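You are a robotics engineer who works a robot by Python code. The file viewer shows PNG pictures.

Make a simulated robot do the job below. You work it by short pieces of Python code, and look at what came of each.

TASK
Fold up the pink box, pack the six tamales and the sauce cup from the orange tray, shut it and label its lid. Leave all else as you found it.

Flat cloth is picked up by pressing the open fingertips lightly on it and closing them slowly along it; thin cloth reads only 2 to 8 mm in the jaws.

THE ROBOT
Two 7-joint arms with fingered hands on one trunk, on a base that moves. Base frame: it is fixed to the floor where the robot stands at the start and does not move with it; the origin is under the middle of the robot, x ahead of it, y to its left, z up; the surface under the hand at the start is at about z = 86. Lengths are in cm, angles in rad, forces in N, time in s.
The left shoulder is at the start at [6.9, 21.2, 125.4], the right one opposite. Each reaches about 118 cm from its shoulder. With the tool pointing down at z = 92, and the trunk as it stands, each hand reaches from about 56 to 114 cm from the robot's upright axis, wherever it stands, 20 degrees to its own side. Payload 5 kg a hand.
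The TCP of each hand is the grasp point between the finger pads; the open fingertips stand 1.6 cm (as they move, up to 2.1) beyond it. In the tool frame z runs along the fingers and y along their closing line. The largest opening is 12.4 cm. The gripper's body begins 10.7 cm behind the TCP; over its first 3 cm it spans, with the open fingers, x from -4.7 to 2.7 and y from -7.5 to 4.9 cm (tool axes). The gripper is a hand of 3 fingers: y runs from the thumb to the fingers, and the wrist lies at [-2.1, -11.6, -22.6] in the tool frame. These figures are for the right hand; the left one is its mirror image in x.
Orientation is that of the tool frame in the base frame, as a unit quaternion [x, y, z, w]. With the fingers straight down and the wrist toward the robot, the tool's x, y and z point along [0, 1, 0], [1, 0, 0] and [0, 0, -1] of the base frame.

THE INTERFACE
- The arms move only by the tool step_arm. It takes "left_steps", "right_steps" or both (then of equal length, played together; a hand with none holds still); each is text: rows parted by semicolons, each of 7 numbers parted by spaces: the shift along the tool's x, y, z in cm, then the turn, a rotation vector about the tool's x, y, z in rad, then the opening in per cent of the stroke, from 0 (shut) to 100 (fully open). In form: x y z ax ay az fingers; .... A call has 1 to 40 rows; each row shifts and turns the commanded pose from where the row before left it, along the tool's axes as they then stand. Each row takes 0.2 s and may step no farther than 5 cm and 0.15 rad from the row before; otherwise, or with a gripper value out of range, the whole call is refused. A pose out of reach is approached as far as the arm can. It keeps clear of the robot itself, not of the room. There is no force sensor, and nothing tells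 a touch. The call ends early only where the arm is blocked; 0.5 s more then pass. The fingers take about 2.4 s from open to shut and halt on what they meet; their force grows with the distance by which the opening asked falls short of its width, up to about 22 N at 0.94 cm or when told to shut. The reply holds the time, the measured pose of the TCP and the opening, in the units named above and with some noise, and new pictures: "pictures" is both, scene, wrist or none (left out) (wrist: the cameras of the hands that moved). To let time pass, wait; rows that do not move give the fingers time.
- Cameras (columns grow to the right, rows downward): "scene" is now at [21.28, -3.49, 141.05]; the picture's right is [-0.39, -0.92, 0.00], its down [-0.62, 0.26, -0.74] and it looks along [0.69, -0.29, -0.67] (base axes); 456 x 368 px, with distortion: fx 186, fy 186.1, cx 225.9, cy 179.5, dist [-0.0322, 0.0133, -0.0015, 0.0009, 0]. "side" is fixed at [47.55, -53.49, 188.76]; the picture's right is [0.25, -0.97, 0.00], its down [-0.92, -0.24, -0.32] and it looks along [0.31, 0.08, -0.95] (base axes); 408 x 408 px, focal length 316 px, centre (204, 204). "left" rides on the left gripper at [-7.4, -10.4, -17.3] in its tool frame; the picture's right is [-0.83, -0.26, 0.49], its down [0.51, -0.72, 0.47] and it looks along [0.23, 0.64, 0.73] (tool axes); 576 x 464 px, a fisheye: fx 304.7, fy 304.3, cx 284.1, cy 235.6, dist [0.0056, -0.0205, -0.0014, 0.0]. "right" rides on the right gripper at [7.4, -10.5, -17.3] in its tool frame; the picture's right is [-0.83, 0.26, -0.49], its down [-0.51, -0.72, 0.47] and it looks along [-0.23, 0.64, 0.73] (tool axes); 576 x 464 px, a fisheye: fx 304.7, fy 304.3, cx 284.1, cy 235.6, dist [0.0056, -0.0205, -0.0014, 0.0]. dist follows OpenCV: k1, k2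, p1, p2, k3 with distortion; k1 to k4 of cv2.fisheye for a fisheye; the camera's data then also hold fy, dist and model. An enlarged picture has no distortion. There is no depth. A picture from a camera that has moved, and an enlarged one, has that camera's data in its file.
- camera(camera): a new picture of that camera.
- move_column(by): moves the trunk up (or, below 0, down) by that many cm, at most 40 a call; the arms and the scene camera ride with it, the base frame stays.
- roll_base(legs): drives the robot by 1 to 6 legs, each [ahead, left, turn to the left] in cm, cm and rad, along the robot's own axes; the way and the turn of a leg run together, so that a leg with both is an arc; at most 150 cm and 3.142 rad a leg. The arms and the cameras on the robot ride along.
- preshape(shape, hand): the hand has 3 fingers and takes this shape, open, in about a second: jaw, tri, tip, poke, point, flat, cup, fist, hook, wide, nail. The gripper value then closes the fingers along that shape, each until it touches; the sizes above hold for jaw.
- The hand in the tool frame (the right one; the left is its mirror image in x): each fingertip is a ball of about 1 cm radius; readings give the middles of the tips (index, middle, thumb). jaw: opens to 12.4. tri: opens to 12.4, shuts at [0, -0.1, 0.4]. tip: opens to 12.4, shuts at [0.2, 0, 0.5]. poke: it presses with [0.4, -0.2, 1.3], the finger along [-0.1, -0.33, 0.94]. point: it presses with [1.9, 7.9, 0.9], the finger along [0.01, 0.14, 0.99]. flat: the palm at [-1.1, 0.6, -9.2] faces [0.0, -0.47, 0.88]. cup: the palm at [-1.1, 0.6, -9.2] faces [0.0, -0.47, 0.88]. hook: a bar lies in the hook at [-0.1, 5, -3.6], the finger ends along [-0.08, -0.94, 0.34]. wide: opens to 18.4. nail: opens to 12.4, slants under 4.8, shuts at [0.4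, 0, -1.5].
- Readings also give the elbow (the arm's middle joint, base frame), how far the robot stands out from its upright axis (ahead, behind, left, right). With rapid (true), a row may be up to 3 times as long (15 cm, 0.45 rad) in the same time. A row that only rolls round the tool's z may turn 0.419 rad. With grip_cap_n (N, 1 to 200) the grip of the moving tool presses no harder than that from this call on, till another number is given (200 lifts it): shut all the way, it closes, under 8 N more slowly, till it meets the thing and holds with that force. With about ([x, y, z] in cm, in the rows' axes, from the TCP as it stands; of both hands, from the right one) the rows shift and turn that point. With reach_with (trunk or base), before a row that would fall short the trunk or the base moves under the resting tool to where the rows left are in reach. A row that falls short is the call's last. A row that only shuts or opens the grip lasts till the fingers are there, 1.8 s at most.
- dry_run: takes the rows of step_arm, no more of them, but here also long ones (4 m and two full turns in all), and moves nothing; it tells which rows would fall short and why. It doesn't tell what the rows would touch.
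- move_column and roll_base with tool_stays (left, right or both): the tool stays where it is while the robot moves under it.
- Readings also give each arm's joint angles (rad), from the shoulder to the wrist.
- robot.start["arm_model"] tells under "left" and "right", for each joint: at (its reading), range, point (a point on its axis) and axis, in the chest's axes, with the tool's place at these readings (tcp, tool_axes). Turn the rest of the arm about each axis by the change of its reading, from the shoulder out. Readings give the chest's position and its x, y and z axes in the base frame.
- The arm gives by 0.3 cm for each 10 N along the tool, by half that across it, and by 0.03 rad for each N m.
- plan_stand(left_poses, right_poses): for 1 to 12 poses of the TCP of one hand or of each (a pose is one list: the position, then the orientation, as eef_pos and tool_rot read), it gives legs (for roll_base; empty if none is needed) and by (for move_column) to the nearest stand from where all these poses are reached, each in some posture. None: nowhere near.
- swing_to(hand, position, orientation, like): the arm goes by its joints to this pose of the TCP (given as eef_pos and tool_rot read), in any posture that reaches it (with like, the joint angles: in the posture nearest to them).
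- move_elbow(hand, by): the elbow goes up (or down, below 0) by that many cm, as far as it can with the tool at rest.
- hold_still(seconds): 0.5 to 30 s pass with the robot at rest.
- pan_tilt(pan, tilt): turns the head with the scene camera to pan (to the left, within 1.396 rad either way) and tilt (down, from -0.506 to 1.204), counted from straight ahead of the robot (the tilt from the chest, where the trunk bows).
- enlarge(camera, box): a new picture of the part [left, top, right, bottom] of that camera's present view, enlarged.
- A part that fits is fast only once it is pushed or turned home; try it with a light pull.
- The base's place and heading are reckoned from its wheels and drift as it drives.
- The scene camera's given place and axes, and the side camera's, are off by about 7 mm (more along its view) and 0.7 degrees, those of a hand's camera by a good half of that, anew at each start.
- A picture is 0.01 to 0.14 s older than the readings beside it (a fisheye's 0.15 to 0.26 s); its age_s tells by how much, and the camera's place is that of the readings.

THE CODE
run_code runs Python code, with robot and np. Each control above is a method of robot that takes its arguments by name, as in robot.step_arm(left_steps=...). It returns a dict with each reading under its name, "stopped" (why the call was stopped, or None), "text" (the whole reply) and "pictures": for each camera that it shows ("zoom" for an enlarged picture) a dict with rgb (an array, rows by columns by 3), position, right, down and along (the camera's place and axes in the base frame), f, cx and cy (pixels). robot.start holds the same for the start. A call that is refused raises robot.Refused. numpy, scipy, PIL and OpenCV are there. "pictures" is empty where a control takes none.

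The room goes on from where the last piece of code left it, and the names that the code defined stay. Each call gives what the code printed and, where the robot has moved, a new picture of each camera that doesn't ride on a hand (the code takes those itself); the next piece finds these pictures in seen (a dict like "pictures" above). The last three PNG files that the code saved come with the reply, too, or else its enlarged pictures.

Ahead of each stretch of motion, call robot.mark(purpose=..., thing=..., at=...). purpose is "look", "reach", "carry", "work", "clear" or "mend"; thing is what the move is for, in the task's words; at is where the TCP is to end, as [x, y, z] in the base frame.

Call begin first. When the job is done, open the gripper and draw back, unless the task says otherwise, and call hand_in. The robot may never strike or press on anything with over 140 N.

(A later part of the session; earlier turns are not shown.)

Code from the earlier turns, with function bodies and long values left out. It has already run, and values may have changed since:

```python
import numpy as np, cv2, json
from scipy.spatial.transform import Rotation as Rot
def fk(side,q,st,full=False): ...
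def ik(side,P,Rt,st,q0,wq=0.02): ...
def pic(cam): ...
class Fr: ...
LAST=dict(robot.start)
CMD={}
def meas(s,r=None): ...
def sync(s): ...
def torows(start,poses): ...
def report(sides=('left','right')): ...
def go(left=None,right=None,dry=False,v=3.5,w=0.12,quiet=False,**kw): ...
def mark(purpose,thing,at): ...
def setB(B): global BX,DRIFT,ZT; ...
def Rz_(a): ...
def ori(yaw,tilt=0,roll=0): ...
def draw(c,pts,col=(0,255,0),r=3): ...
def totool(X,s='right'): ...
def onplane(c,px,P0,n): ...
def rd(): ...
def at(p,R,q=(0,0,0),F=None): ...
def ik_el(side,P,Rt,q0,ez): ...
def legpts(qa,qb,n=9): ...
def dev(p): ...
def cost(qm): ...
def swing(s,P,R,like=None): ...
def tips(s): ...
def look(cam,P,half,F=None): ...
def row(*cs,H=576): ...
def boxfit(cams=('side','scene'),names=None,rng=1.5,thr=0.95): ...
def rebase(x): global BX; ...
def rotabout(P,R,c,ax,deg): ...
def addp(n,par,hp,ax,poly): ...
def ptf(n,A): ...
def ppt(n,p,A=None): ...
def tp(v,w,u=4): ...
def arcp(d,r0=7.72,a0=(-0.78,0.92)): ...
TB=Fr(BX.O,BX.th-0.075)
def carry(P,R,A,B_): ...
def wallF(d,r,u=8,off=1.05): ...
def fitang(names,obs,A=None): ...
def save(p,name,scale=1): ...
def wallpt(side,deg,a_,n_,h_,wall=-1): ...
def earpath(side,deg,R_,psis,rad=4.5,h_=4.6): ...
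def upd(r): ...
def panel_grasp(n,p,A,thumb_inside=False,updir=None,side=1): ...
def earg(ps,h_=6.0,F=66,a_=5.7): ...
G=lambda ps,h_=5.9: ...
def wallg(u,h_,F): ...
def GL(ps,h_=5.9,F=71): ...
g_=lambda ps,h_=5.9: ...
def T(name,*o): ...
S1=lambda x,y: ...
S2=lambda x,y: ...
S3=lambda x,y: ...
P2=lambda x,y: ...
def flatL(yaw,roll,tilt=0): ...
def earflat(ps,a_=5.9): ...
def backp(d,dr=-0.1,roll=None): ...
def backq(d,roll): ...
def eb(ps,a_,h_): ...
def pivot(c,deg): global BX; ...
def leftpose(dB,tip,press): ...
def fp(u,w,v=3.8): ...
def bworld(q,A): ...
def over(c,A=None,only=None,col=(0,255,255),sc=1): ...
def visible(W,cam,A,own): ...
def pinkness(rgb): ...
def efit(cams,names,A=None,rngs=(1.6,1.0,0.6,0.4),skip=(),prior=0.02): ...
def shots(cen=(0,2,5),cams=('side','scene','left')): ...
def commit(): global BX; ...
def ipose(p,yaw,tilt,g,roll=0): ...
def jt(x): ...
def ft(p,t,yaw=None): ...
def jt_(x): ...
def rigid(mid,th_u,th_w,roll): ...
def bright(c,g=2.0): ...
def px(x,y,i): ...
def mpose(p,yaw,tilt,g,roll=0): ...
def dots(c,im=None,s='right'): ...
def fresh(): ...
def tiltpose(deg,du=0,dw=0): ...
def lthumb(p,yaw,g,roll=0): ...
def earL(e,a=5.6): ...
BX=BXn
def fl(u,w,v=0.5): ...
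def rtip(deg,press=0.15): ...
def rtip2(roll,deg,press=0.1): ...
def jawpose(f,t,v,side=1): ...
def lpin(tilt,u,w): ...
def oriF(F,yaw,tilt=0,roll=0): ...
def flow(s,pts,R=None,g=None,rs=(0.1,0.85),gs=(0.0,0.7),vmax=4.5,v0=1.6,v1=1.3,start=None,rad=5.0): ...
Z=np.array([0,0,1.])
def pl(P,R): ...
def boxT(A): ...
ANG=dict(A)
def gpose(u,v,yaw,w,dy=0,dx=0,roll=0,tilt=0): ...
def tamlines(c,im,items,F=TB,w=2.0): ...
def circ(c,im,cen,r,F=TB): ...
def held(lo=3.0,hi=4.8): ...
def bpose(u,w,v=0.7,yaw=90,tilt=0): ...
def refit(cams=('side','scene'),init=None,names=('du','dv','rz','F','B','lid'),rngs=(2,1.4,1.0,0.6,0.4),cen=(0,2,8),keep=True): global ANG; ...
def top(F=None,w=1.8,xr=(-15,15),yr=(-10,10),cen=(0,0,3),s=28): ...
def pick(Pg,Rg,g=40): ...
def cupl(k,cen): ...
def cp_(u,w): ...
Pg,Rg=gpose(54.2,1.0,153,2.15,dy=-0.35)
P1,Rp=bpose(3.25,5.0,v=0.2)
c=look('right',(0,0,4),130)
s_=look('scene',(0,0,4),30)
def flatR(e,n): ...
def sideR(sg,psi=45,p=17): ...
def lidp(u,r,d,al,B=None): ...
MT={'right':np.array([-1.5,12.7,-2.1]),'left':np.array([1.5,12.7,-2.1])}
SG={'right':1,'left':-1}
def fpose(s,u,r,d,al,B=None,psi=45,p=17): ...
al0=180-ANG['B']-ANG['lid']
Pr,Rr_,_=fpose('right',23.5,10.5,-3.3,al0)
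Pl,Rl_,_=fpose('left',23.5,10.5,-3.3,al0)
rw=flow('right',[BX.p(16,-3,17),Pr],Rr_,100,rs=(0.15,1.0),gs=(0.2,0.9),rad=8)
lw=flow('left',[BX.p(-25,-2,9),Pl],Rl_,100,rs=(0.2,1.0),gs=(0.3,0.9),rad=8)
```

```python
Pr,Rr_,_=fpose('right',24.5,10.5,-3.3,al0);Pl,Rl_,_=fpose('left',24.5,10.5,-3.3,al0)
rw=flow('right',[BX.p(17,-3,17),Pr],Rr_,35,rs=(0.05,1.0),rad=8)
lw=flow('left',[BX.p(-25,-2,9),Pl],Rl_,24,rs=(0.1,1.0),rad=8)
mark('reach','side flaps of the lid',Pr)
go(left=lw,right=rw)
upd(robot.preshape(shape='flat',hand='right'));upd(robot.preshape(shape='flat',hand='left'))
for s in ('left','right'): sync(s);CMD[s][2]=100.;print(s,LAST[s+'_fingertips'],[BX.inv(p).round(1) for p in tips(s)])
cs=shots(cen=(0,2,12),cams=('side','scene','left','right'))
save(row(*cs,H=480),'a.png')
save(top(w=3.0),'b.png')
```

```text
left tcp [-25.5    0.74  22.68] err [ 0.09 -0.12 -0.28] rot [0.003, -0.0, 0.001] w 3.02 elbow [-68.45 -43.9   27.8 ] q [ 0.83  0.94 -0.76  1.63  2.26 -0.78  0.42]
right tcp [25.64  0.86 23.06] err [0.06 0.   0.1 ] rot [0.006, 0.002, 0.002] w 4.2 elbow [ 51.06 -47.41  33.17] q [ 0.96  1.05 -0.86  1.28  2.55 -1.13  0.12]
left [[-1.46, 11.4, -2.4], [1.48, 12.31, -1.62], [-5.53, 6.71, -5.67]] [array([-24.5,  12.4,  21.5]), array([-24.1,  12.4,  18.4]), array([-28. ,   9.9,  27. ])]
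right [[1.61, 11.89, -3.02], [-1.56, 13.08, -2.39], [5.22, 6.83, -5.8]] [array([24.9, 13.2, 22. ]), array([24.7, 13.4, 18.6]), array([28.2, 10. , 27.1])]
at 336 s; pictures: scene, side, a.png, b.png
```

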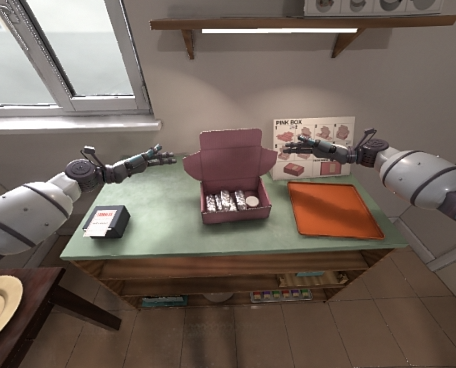

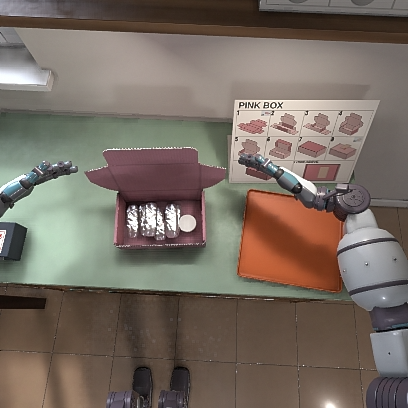

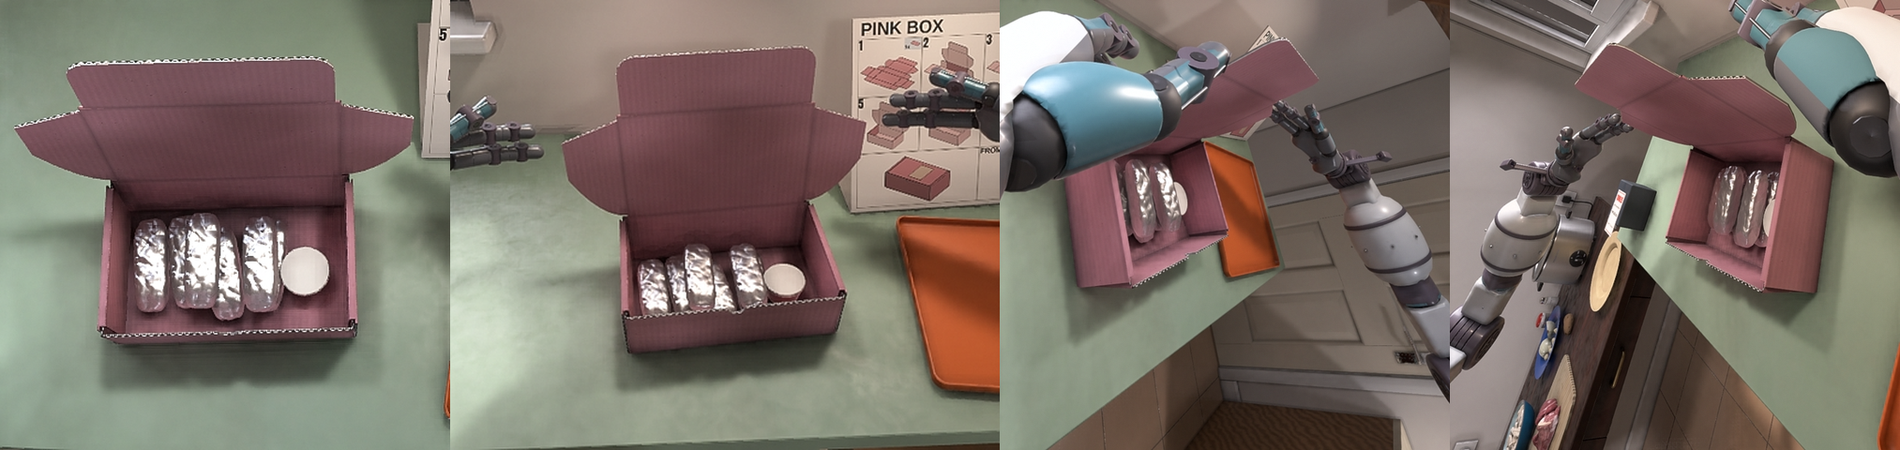

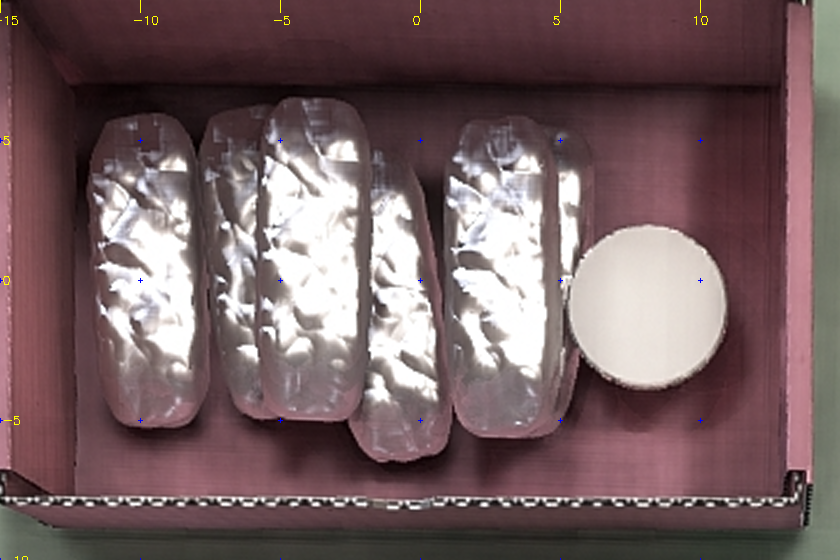

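```python
for s in MT: MT[s]=np.array(LAST[s+'_fingertips'][1])
def both(seq,**kw):
    return go(left=[(*fpose('left',*a),1) for a in seq],right=[(*fpose('right',*a),1) for a in seq],**kw)
seq=[(22.3,10.3,-3.3,al0),(19.8,10.3,-3.3,al0),(18.5,10.3,-3.0,al0),(18.1,10.3,-2.0,al0),(17.8,10.3,-0.8,al0),(17.1,10.3,0.6,al0),(16.1,10.3,1.9,al0),(15.1,10.3,3.0,al0)]
mark('work','side flaps of the lid',fpose('right',*seq[-1])[0])
both(seq)
cs=shots(cen=(0,2,12),cams=('side','scene','left','right'))
LF=['du','dv','rz','F','B','lid','fL','fR','tuck'];SK=('eFR','eBR','iR','eFL','eBL','iL')
A=efit(cs,LF,dict(ANG,fL=65,fR=65,lid=3),skip=SK,rngs=(3,2,1.4,1.0,0.6,0.4),prior=0.03)
save(row(*[over(c,A) for c in cs],H=480),'a.png')
for s in MT: print(s,[BX.inv(p).round(1) for p in tips(s)])
```

```text
left tcp [-16.65  -4.97  23.29] err [-0.11 -0.04  0.04] rot [-0.002, 0.001, 0.003] w 11.91 elbow [-68.53 -44.    28.03] q [ 0.84  0.95 -0.88  1.85  2.09 -0.58  0.62]
right tcp [16.04 -6.13 23.51] err [ 0.04 -0.27  0.09] rot [-0.001, -0.001, -0.001] w 0.0 elbow [ 53.46 -52.27  34.19] q [ 0.84  1.15 -0.86  1.66  2.55 -0.86  0.2 ]
{'du': 0.3, 'dv': -1.7, 'rz': -2.63, 'F': 86.9, 'B': 85.0, 'lid': -2.8, 'fL': 34.1, 'fR': 80.6, 'tuck': -0.6} n 171 med 0.08
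right [array([15.4,  6.2, 22.4]), array([15. ,  6.4, 19.1]), array([18.6,  3.2, 27.4])]
left [array([-16.2,   7.3,  22.2]), array([-15.8,   7.6,  18.8]), array([-19.3,   4.4,  27.1])]
at 338 s; pictures: scene, side, a.png
```

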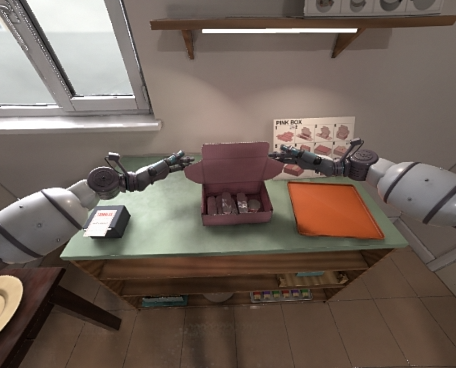

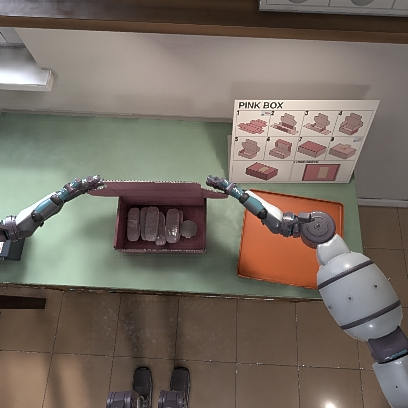

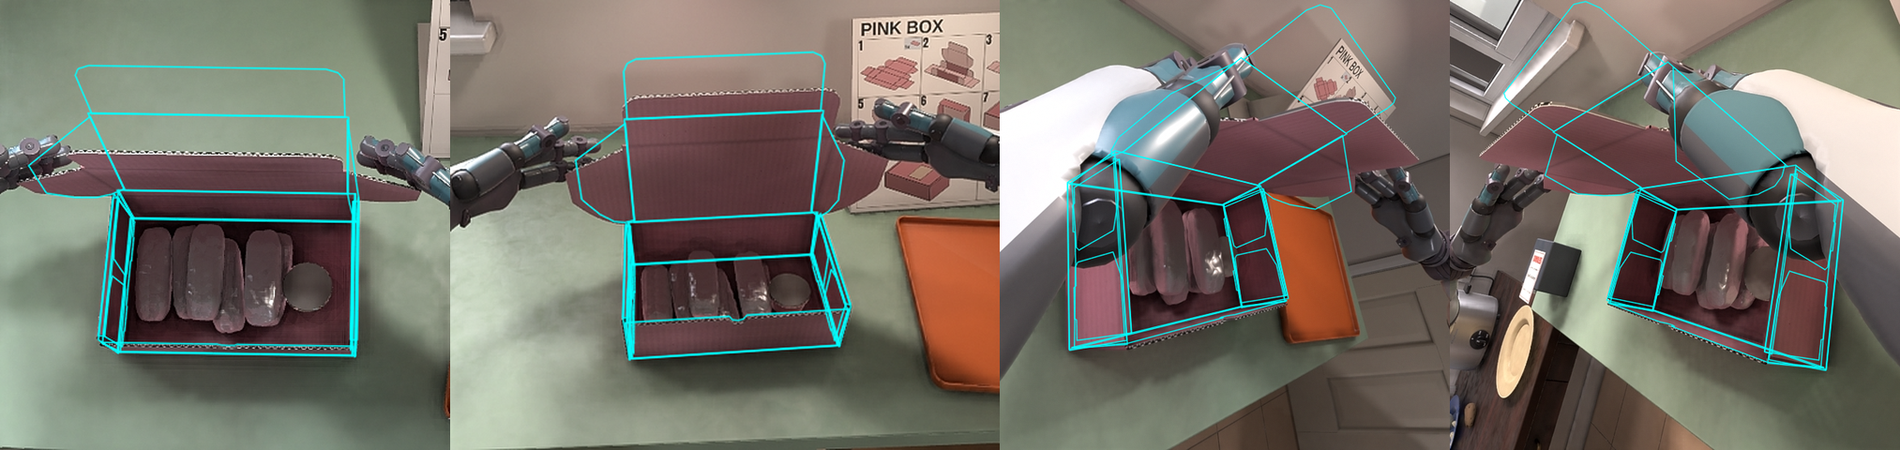

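```python
A=efit(cs,LF,dict(ANG,du=0.3,dv=-1.7,rz=-2.6,fL=12,fR=14,lid=24,B=87),skip=SK,rngs=(3,2,1.4,1.0,0.6,0.4),prior=0.03)
save(row(*[over(c,A) for c in cs],H=480),'a.png')
z=[look('side',(18,4,19),22),look('side',(-18,4,19),22),look('scene',(18,4,18),20),look('scene',(-18,4,18),20)]
save(row(*z,H=480),'b.png')
for n,sg in (('fR',1),('fL',-1)): print(n,[BX.inv(bworld(ppt(n,(sg*u,y),A),A)).round(1) for u,y in ((12.65,26.7),(20,26.7))])
```

```text
{'du': 0.3, 'dv': -1.7, 'rz': -2.62, 'F': 86.9, 'B': 90.3, 'lid': 10.2, 'fL': 7.3, 'fR': 8.9, 'tuck': 1.9} n 315 med 0.05
fR [array([13.2,  3.9, 18.4]), array([20.4,  2.5, 18.2])]
fL [array([-12. ,   5.1,  18.4]), array([-19.4,   4.5,  18.2])]
at 338 s; pictures: a.png, b.png
```

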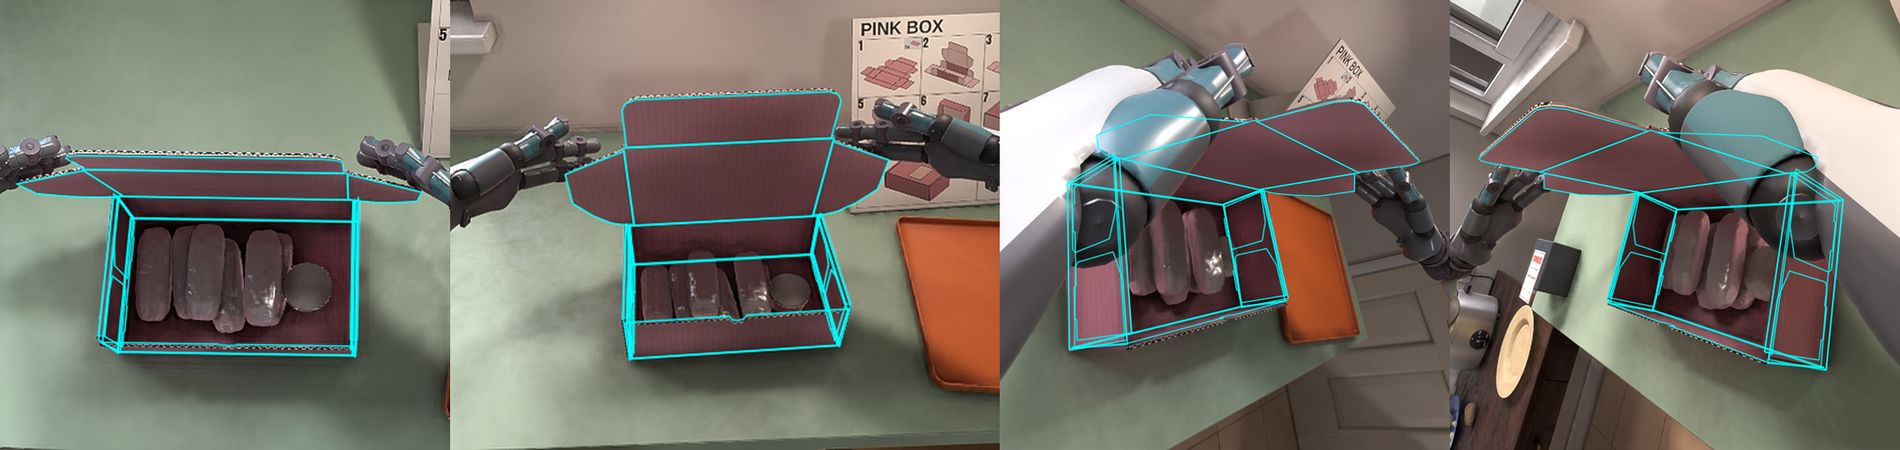

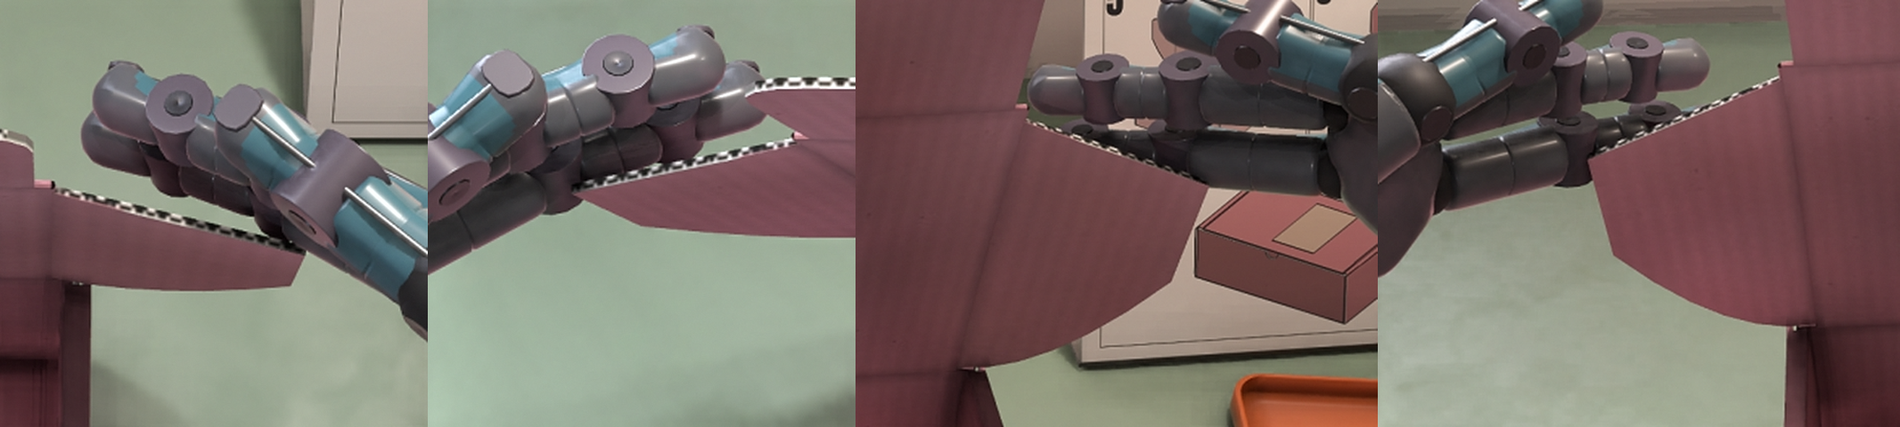

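```python
ANG=dict(A);commit();ANG.update(B=87.,lid=0.,fL=0.,fR=0.,tuck=0.)
def sideR(sg,psi=45,p=17,up=0.):
    a,b=np.radians([psi,p]);return flatR((-sg*np.sin(a)*np.cos(b),np.cos(a)*np.cos(b),-np.sin(b)),(-sg*np.cos(a),-np.sin(a),up))
def fpose(s,u,r,d,al,B=None,psi=12,p=17,up=0.2):
    R=sideR(SG[s],psi,p,up);return at(lidp(SG[s]*u,r,d,al,B),R,MT[s]),R,100
al0=93.
W={}
for s in MT:
    b=BX.inv(tips(s)[1]);print(s,b)
    W[s]=[(CMD[s][0]+BX.d(SG[s]*1.6,2.6,0),None,100,2),(*fpose(s,19.3,10.3,-3.4,al0,psi=33,up=0.07),2),(*fpose(s,21.3,10.3,-3.4,al0),4)]
go(left=W['left'],right=W['right'],dry=True)
for s in MT:
    q=np.array(LAST[s+'_joint angles'])
    for a in ((21.3,10.5,-3.3,al0),(13.1,10.5,4,al0),(13.1,10.5,4,60),(13.1,10.5,4,30)):
        P,R,_=fpose(s,*a);q,e=ik(s,P,R,LAST,q);pts=fk(s,q,LAST,True)[2]
        print(s,a[:3],round(a[3]),q.round(2),round(e,2),'wrist',BX.inv(pts[5]).round(0),'elbow',BX.inv(pts[3]).round(0))
mark('mend','side flaps of the lid',W['right'][-1][0])
go(left=W['left'],right=W['right'])
cs=shots(cen=(0,2,12),cams=('side','scene','left','right'))
A=efit(cs,LF,dict(ANG),skip=SK,rngs=(2,1.4,1.0,0.6,0.4),prior=0.03)
z=[look('side',(19,8,19),22),look('side',(-19,8,19),22)]
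save(row(*[over(c,A) for c in cs[:2]],*[dots(dots(c),s='left') for c in z],H=480),'a.png')
for s in MT: print(s,LAST[s+'_fingertips'],[BX.inv(p).round(1) for p in tips(s)])
```

```text
right [14.35  8.77 19.11]
left [-16.51   8.57  18.77]
8 rows: every row is in reach
left fingertips at the last pose, as now bent (base frame): [[75.8, -10.0, 107.8], [76.4, -10.5, 104.4], [71.6, -9.3, 112.7]]
right fingertips at the last pose, as now bent (base frame): [[86.4, -53.6, 107.8], [86.6, -52.9, 104.6], [82.8, -56.3, 112.8]]
right (21.3, 10.5, -3.3) 93 [ 0.25  0.67 -0.01  1.95  1.34 -0.66  1.28] 0.0 wrist [ 34. -16.  26.] elbow [ 43. -57.  13.]
right (13.1, 10.5, 4) 93 [ 0.13  0.54  0.    2.19  1.05 -0.72  1.47] 0.0 wrist [ 25. -23.  27.] elbow [ 38. -62.   9.]
right (13.1, 10.5, 4) 60 [-0.03  0.54  0.03  2.24  1.08 -0.63  1.39] 0.0 wrist [ 25. -29.  23.] elbow [ 38. -69.  10.]
right (13.1, 10.5, 4) 30 [-0.12  0.6  -0.03  2.2   1.15 -0.47  1.29] 0.0 wrist [ 25. -31.  18.] elbow [ 40. -72.  12.]
left (21.3, 10.5, -3.3) 93 [ 1.53  1.01 -1.86  2.01  2.45  0.44  0.78] 0.01 wrist [-34. -16.  26.] elbow [-68. -38.  43.]
left (13.1, 10.5, 4) 93 [ 1.49  0.93 -1.87  2.19  2.62  0.68  0.55] 0.01 wrist [-26. -23.  26.] elbow [-66. -36.  41.]
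left (13.1, 10.5, 4) 60 [ 1.27  0.97 -1.75  2.25  2.54  0.71  0.47] 0.01 wrist [-26. -28.  23.] elbow [-67. -39.  36.]
left (13.1, 10.5, 4) 30 [ 1.04  0.96 -1.62  2.21  2.41  0.67  0.45] 0.0 wrist [-26. -30.  17.] elbow [-67. -43.  30.]
left tcp [-16.46   2.52  24.16] err [0.03 0.02 0.04] rot [-0.007, 0.001, -0.002] w 11.91 elbow [-58.79 -50.89  15.18] q [ 0.5   0.69 -0.49  2.01  0.78 -0.5   1.88]
right tcp [15.58  2.01 24.36] err [ 0.03 -0.05 -0.11] rot [-0.006, 0.001, 0.002] w 0.0 elbow [ 57.32 -51.94  36.02] q [ 0.73  1.24 -0.91  1.95  2.41  0.01  0.65]
{'du': -0.02, 'dv': 0.2, 'rz': 0.05, 'F': 85.8, 'B': 90.7, 'lid': 0.1, 'fL': 0.9, 'fR': 2.4, 'tuck': 1.6} n 313 med 0.04
Traceback (most recent call last):
  File "code164", line 22, in <module>
    save(row(*[over(c,A) for c in cs[:2]],*[dots(dots(c),s='left') for c in z],H=480),'a.png')
                                            ~~~~^^^^^^^^^^^^^^^^^^
  File "code115", line 5, in dots
    im=(c['rgb'] if im is None else im).copy()
        ~^^^^^^^
IndexError: only integers, slices (`:`), ellipsis (`...`), numpy.newaxis (`None`) and integer or boolean arrays are valid indices
at 341 s; pictures: scene, side, 2512_zoom.png, 2514_zoom.png, 2516_zoom.png
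```

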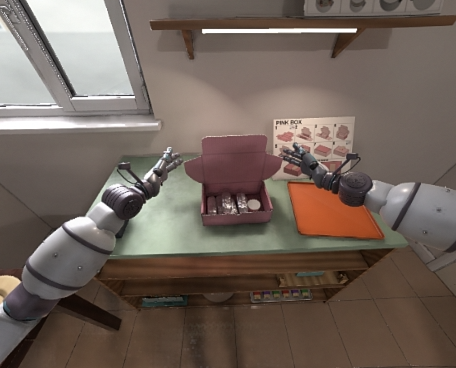

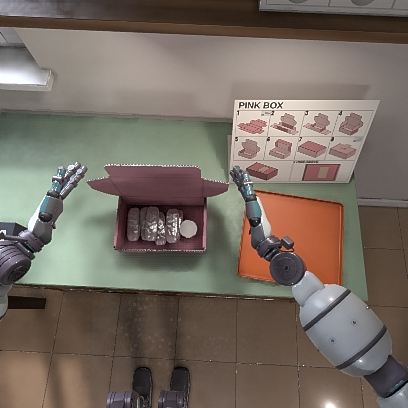

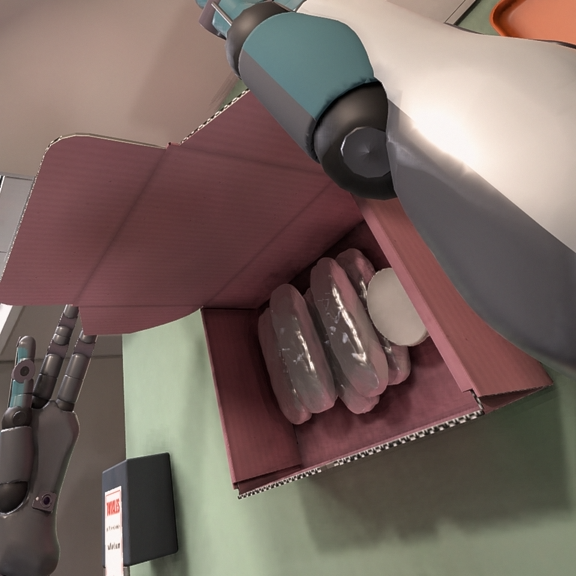

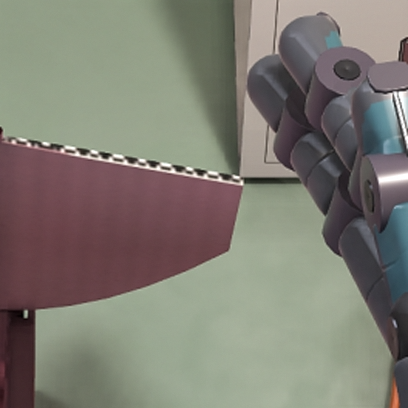

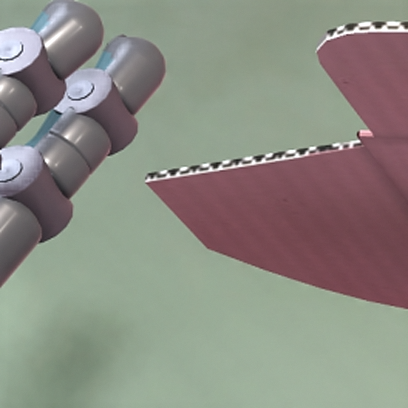

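```python
ANG=dict(A);commit()
import inspect
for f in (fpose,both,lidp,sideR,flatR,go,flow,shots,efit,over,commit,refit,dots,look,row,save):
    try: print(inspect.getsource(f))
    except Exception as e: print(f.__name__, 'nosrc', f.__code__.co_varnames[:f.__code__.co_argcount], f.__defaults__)
print(ANG); print(MT,SG)
```

```text
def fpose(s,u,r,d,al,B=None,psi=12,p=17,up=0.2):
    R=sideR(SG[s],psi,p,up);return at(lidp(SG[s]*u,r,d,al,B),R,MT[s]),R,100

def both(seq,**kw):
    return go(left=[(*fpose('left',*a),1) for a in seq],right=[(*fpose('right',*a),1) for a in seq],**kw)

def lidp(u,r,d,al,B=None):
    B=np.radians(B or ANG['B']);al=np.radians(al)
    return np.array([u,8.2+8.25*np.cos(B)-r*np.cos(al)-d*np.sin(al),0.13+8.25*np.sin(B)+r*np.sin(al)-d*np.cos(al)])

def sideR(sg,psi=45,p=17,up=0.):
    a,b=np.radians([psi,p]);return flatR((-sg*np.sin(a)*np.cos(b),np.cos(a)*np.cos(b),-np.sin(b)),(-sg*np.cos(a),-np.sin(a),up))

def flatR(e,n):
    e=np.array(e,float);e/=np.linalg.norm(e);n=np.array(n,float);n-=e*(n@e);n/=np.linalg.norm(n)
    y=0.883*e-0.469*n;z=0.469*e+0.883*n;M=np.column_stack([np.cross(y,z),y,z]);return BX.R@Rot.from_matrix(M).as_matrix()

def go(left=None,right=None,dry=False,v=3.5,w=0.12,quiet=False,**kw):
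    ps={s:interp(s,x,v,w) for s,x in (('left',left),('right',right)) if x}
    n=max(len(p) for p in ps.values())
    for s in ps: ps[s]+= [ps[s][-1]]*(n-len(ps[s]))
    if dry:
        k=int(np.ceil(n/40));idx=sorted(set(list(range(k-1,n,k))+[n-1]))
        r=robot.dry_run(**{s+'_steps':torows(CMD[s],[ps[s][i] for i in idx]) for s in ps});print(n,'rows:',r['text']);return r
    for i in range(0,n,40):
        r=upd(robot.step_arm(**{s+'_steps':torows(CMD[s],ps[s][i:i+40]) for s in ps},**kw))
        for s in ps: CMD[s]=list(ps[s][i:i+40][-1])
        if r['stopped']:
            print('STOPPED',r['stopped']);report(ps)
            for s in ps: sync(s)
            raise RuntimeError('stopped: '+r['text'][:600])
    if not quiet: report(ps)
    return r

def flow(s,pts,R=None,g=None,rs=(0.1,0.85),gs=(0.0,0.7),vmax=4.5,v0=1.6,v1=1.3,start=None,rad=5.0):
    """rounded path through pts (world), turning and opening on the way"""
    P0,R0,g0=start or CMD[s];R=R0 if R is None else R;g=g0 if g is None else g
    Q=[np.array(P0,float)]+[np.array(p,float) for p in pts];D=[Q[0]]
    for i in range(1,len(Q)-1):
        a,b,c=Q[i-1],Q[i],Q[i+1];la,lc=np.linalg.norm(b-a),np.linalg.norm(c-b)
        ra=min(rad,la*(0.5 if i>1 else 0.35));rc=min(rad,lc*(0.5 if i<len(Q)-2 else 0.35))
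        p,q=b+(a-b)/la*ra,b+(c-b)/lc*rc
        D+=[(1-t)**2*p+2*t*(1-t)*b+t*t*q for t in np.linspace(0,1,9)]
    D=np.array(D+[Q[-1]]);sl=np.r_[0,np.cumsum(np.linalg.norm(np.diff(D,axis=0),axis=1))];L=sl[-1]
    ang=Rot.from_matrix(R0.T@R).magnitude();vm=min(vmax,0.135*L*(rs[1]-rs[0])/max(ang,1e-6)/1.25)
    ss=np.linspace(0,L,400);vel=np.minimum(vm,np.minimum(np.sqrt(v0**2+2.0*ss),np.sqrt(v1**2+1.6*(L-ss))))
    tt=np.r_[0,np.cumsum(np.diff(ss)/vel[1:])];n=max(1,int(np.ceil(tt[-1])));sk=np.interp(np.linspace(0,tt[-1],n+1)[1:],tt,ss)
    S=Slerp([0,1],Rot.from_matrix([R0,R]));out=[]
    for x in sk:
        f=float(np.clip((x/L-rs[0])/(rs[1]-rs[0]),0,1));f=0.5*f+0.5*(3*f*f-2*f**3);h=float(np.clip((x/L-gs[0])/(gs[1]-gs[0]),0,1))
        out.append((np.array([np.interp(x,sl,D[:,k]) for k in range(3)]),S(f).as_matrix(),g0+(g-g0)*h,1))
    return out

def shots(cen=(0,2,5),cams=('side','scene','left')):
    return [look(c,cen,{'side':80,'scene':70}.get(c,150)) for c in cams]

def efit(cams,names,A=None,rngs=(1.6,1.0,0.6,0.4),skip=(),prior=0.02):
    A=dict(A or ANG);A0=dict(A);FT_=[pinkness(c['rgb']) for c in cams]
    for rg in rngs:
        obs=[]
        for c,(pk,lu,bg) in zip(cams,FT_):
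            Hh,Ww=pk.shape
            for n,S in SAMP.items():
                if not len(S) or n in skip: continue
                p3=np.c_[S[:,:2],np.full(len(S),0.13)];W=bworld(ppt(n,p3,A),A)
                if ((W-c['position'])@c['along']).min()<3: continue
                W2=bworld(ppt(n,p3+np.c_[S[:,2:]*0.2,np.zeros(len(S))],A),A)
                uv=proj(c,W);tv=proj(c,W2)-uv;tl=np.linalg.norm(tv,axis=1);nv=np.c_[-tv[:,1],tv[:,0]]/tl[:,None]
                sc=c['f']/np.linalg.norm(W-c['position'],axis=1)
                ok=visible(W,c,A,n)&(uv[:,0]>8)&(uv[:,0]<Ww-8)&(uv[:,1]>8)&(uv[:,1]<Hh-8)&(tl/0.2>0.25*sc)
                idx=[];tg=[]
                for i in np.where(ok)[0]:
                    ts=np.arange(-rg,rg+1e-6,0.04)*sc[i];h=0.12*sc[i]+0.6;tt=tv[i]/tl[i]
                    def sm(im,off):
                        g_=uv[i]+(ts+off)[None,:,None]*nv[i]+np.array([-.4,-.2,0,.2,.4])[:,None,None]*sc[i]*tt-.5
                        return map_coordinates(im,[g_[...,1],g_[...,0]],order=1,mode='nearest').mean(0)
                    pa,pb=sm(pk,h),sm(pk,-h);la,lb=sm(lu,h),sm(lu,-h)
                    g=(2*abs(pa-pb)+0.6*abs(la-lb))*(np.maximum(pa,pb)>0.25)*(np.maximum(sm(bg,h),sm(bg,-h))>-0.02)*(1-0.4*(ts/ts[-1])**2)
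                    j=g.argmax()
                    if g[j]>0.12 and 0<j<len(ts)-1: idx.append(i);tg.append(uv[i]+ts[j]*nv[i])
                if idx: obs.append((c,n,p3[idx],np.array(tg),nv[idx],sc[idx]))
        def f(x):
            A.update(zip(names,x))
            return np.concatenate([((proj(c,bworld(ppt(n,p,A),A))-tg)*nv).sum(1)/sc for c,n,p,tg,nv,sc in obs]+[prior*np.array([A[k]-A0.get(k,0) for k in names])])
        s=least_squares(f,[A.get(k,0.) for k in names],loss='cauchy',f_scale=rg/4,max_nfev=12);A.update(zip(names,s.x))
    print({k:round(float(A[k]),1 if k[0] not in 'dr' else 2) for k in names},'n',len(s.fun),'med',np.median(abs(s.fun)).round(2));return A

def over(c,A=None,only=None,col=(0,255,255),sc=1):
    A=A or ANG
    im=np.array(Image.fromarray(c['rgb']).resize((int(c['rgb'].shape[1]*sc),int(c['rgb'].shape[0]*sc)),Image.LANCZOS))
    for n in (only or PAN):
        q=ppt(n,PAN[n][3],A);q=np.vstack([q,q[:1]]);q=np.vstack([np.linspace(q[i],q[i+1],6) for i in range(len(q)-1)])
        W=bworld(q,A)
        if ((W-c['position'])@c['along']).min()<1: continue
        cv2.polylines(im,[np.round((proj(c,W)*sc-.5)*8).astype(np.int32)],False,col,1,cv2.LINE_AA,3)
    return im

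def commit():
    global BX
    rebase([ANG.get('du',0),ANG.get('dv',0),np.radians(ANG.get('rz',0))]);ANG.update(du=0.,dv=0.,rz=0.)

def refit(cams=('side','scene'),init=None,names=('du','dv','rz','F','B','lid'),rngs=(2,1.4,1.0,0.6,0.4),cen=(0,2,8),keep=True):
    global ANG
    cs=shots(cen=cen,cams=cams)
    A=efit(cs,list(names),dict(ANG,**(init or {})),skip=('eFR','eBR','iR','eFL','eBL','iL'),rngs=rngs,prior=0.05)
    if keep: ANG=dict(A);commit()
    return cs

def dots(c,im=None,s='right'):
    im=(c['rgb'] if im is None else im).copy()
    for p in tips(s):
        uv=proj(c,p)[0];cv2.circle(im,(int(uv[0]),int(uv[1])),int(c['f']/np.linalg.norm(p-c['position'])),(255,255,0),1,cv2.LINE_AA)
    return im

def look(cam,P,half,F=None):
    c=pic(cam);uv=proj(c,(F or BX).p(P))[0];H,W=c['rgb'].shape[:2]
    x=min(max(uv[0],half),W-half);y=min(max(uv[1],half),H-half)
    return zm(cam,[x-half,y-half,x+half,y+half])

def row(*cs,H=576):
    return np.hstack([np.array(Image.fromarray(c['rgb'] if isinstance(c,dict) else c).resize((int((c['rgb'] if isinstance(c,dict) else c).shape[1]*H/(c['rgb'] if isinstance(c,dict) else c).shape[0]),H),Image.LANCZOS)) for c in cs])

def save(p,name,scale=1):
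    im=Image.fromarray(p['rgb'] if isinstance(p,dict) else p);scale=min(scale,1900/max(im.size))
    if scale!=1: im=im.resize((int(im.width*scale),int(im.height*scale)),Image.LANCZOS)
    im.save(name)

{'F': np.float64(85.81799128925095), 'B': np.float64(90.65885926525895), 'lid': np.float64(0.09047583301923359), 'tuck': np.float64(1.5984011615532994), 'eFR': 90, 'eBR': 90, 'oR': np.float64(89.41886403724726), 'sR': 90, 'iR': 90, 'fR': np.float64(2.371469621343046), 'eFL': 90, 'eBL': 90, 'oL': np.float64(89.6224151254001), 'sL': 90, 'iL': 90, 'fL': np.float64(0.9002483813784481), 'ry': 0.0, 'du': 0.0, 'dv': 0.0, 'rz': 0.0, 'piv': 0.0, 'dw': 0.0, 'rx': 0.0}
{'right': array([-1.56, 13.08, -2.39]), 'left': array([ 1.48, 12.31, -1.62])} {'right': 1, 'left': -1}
at 341 s; pictures: none, as the robot has not moved
```

```python
al0=180-ANG['B']-ANG['lid'];print(al0)
cs=shots(cen=(0,6,14),cams=('side','scene'))
cl,cr=pic('left'),pic('right')
def dd(c,im=None): return dots(c,dots(c,im,'left'),'right')
save(row(dd(cs[0],over(cs[0])),dd(cs[1],over(cs[1])),H=800),'a.png')
save(row(cl,cr,H=700),'b.png')
for s in ('left','right'):
    print(s,[BX.inv(p).round(2) if hasattr(BX,'inv') else None for p in tips(s)])
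print([m for m in dir(BX) if not m.startswith('_')])
```

```text
89.25066490172182
left [array([-22.76,  12.53,  21.47]), array([-22.21,  12.82,  18.14]), array([-24.55,   8.47,  26.33])]
right [array([22.  , 12.04, 21.67]), array([21.42, 12.32, 18.19]), array([23.72,  7.89, 26.64])]
['F', 'O', 'R', 'd', 'inv', 'p', 'th']
at 341 s; pictures: a.png, b.png
```

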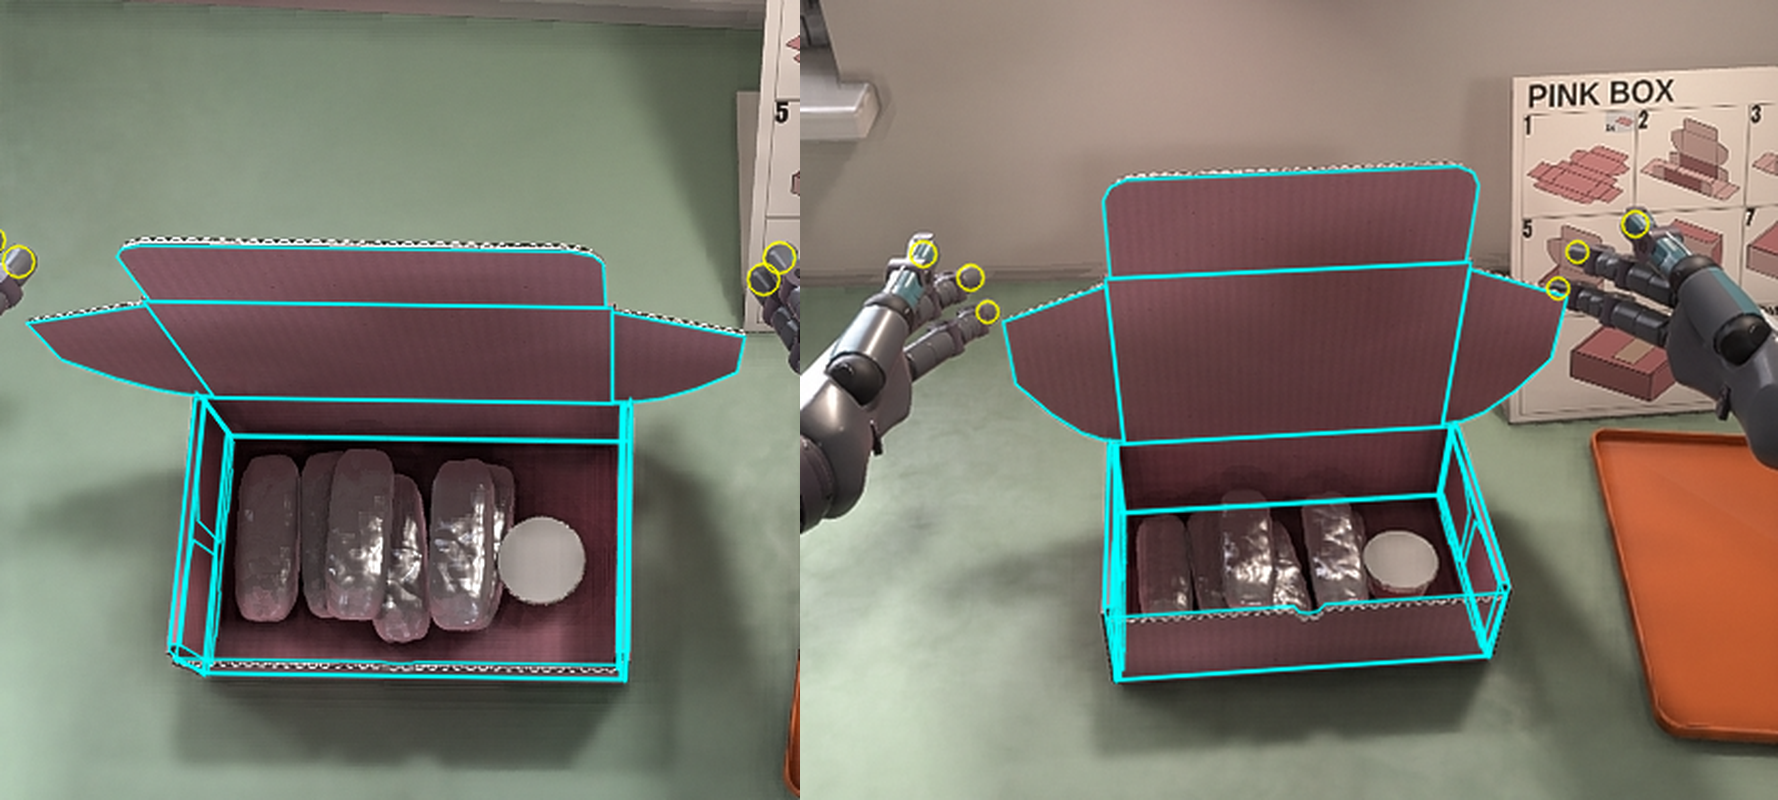

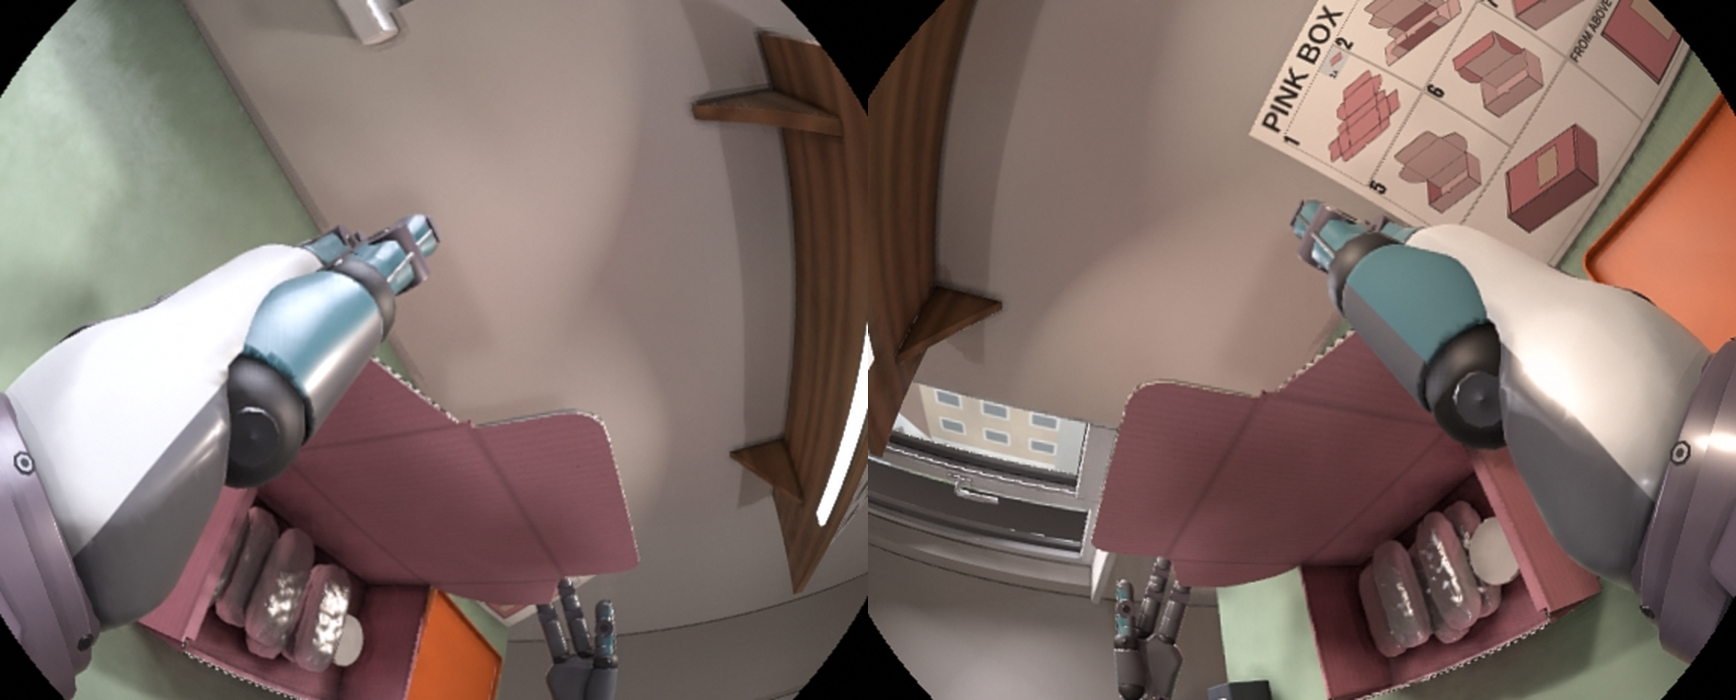

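```python
r=upd(robot.camera(camera='scene')) if False else None
for s in ('left','right'):
    P,R=meas(s)[:2]
    print(s,[(R.T@(p-P)).round(2) for p in tips(s)])
    print(' cmd mid tip',BX.inv(CMD[s][0]+CMD[s][1]@MT[s]).round(2))
print({k:v for k,v in LAST.items() if k not in ('pictures','text')})
```

```text
left [array([-1.59, 11.83, -2.97]), array([ 1.51, 13.1 , -2.42]), array([-5.03,  7.  , -5.82])]
 cmd mid tip [-21.27  12.38  18.48]
right [array([ 1.61, 11.89, -3.02]), array([-1.63, 13.19, -2.45]), array([ 5.13,  6.93, -5.82])]
 cmd mid tip [21.33 12.35 18.48]
{'stopped': None, 'time': 340.9, 'left_eef_pos': [67.58, -18.72, 110.28], 'left_tool_rot': [0.227, 0.663, -0.452, 0.552], 'left_gripper_width': 11.91, 'left_shape': 'flat', 'left_fingertips': [[-1.59, 11.83, -2.97], [1.51, 13.1, -2.42], [-5.03, 7.0, -5.82]], 'left_joint angles': [0.496, 0.695, -0.487, 2.011, 0.777, -0.497, 1.883], 'left_elbow': [5.48, 9.34, 101.3], 'right_eef_pos': [74.89, -49.92, 110.48], 'right_tool_rot': [0.587, 0.381, 0.426, -0.573], 'right_gripper_width': 0.0, 'right_shape': 'flat', 'right_fingertips': [[1.61, 11.89, -3.02], [-1.63, 13.19, -2.45], [5.13, 6.93, -5.82]], 'right_joint angles': [0.735, 1.243, -0.913, 1.951, 2.407, 0.014, 0.648], 'right_elbow': [32.72, -103.54, 122.14], 'trunk travel left (down, up)': [-54.7, 1.7], 'robot x, y, heading': [3.24, -43.62, 0.262], 'stands out': [81.1, 26.0, 60.1, 74.5], 'chest position': [2.84, -43.72, 136.87], 'chest axes': [[0.9481, 0.2573, -0.187], [-0.2619, 0.9651, -0.0001], [0.1804, 0.0491, 0.9824]], 'head pan, tilt': [-0.099, 0.75], 'arm_model': {'left': {'at': [1.44129, 0.20019, -0.6367, 1.56888, 0.36303, -1.72927, 0.63111], 'range': [[-1.15192, 2.96706], [-0.40143, 2.56563], [-2.56563, 2.56563], [0.03491, 2.51327], [-2.86234, 2.86234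], [-2.00713, 2.00713], [-3.00197, 3.00197]], 'point': [[2.0, 12.79, 0.0], [2.0, 21.17, 0.0], [15.95, 24.03, -1.82], [49.28, 28.6, -3.24], [55.92, 21.09, 7.34], [62.62, 3.6, 30.82], [67.51, 3.61, 28.32]], 'axis': [[0.0, -1.0, 0.0], [0.1291, 0.0, 0.9916], [-0.9718, -0.1989, 0.1265], [0.0819, -0.788, -0.6102], [-0.2229, 0.5822, -0.7818], [-0.2684, -0.8077, -0.525], [-0.8902, -0.0003, 0.4556]], 'slides': [False, False, False, False, False, False, False], 'tcp': [82.88, 1.47, 15.59], 'tool_axes': [[-0.0005, 1.0, -0.0003], [0.8996, 0.0006, 0.4368], [0.4368, -0.0001, -0.8996]]}, 'right': {'at': [0.35692, 2.54748, -0.56182, 2.20871, 0.50702, 0.02217, 1.84115], 'range': [[-1.15192, 2.96706], [-0.40143, 2.56563], [-2.56563, 2.56563], [0.03491, 2.51327], [-2.86234, 2.86234], [-2.00713, 2.00713], [-3.00197, 3.00197]], 'point': [[2.0, -12.8, 0.0], [2.0, -21.17, 0.0], [-2.16, -29.21, 11.14], [-8.63, -49.54, 37.2], [5.07, -52.4, 33.13], [31.89, -53.04, 19.64], [36.79, -53.04, 17.13]], 'axis': [[0.0, -1.0, 0.0], [-0.937, 0.0, -0.3494], [-0.2895, -0.5597, 0.7765], [0.3337, 0.7013, 0.63], [0.8931, -0.0214, -0.4493], [0.4382, 0.2671, 0.8583], [0.8906, 0.0, -0.4547]], 'slides': [False, False, False, False, False, False, False], 'tcp': [52.17, -50.9, 4.43], 'tool_axes': [[0.0, 1.0, 0.0], [0.8991, 0.0, 0.4377], [0.4377, 0.0, -0.8991]]}}, "left joints allow a turn about the tool's z of": [6.283, -2.793], "right joints allow a turn about the tool's z of": [0.0, -3.665], 'taken': '', 'right hand out of reach, approached as far as the arm can': 'row 4 (row 4: joint 4 at its end (1 is at the shoulder); short by 1.2 cm and 0.017 rad)', 'stopped in row 8 (left hand)': 'the arm was blocked; the commanded pose is now the measured one'}
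at 341 s; pictures: none, as the robot has not moved
```

```python
MT={'right':np.array([-1.6,13.15,-2.43]),'left':np.array([1.53,13.11,-2.42])}
seq=[(20.6,10.3,-3.8,al0),(19.5,10.3,-3.55,al0),(18.8,10.3,-3.2,al0),(18.65,10.3,-2.5,al0),(18.6,10.3,-1.75,al0),(18.5,10.3,-1.0,al0),(18.15,10.3,-0.3,al0),(17.7,10.3,0.3,al0)]
mark('work','side flaps of the lid',fpose('right',*seq[-1])[0])
both(seq)
LF=['du','dv','rz','F','B','lid','fL','fR','tuck']
cs=shots(cen=(0,6,14),cams=('side','scene'))
A=efit(cs,LF,dict(ANG,fL=30,fR=30),skip=SK,rngs=(2.2,1.6,1.0,0.6,0.4))
save(row(dd(cs[0],over(cs[0],A)),dd(cs[1],over(cs[1],A)),H=800),'a.png')
```

```text
left tcp [-12.13  -2.84  24.85] err [-0.22  0.01  0.2 ] rot [-0.0, 0.012, 0.01] w 11.91 elbow [-55.06 -54.27  11.19] q [ 0.39  0.6  -0.44  2.15  0.57 -0.61  1.97]
right tcp [12.18 -3.09 24.66] err [ 0.29 -0.22 -0.07] rot [-0.003, -0.004, -0.007] w 0.0 elbow [ 58.42 -52.73  38.65] q [ 0.81  1.31 -1.07  2.1   2.43  0.17  0.63]
{'du': 0.11, 'dv': -0.19, 'rz': -0.21, 'F': 86.7, 'B': 89.4, 'lid': 0.9, 'fL': 36.8, 'fR': 40.8, 'tuck': 1.3} n 179 med 0.04
at 344 s; pictures: scene, side, a.png
```

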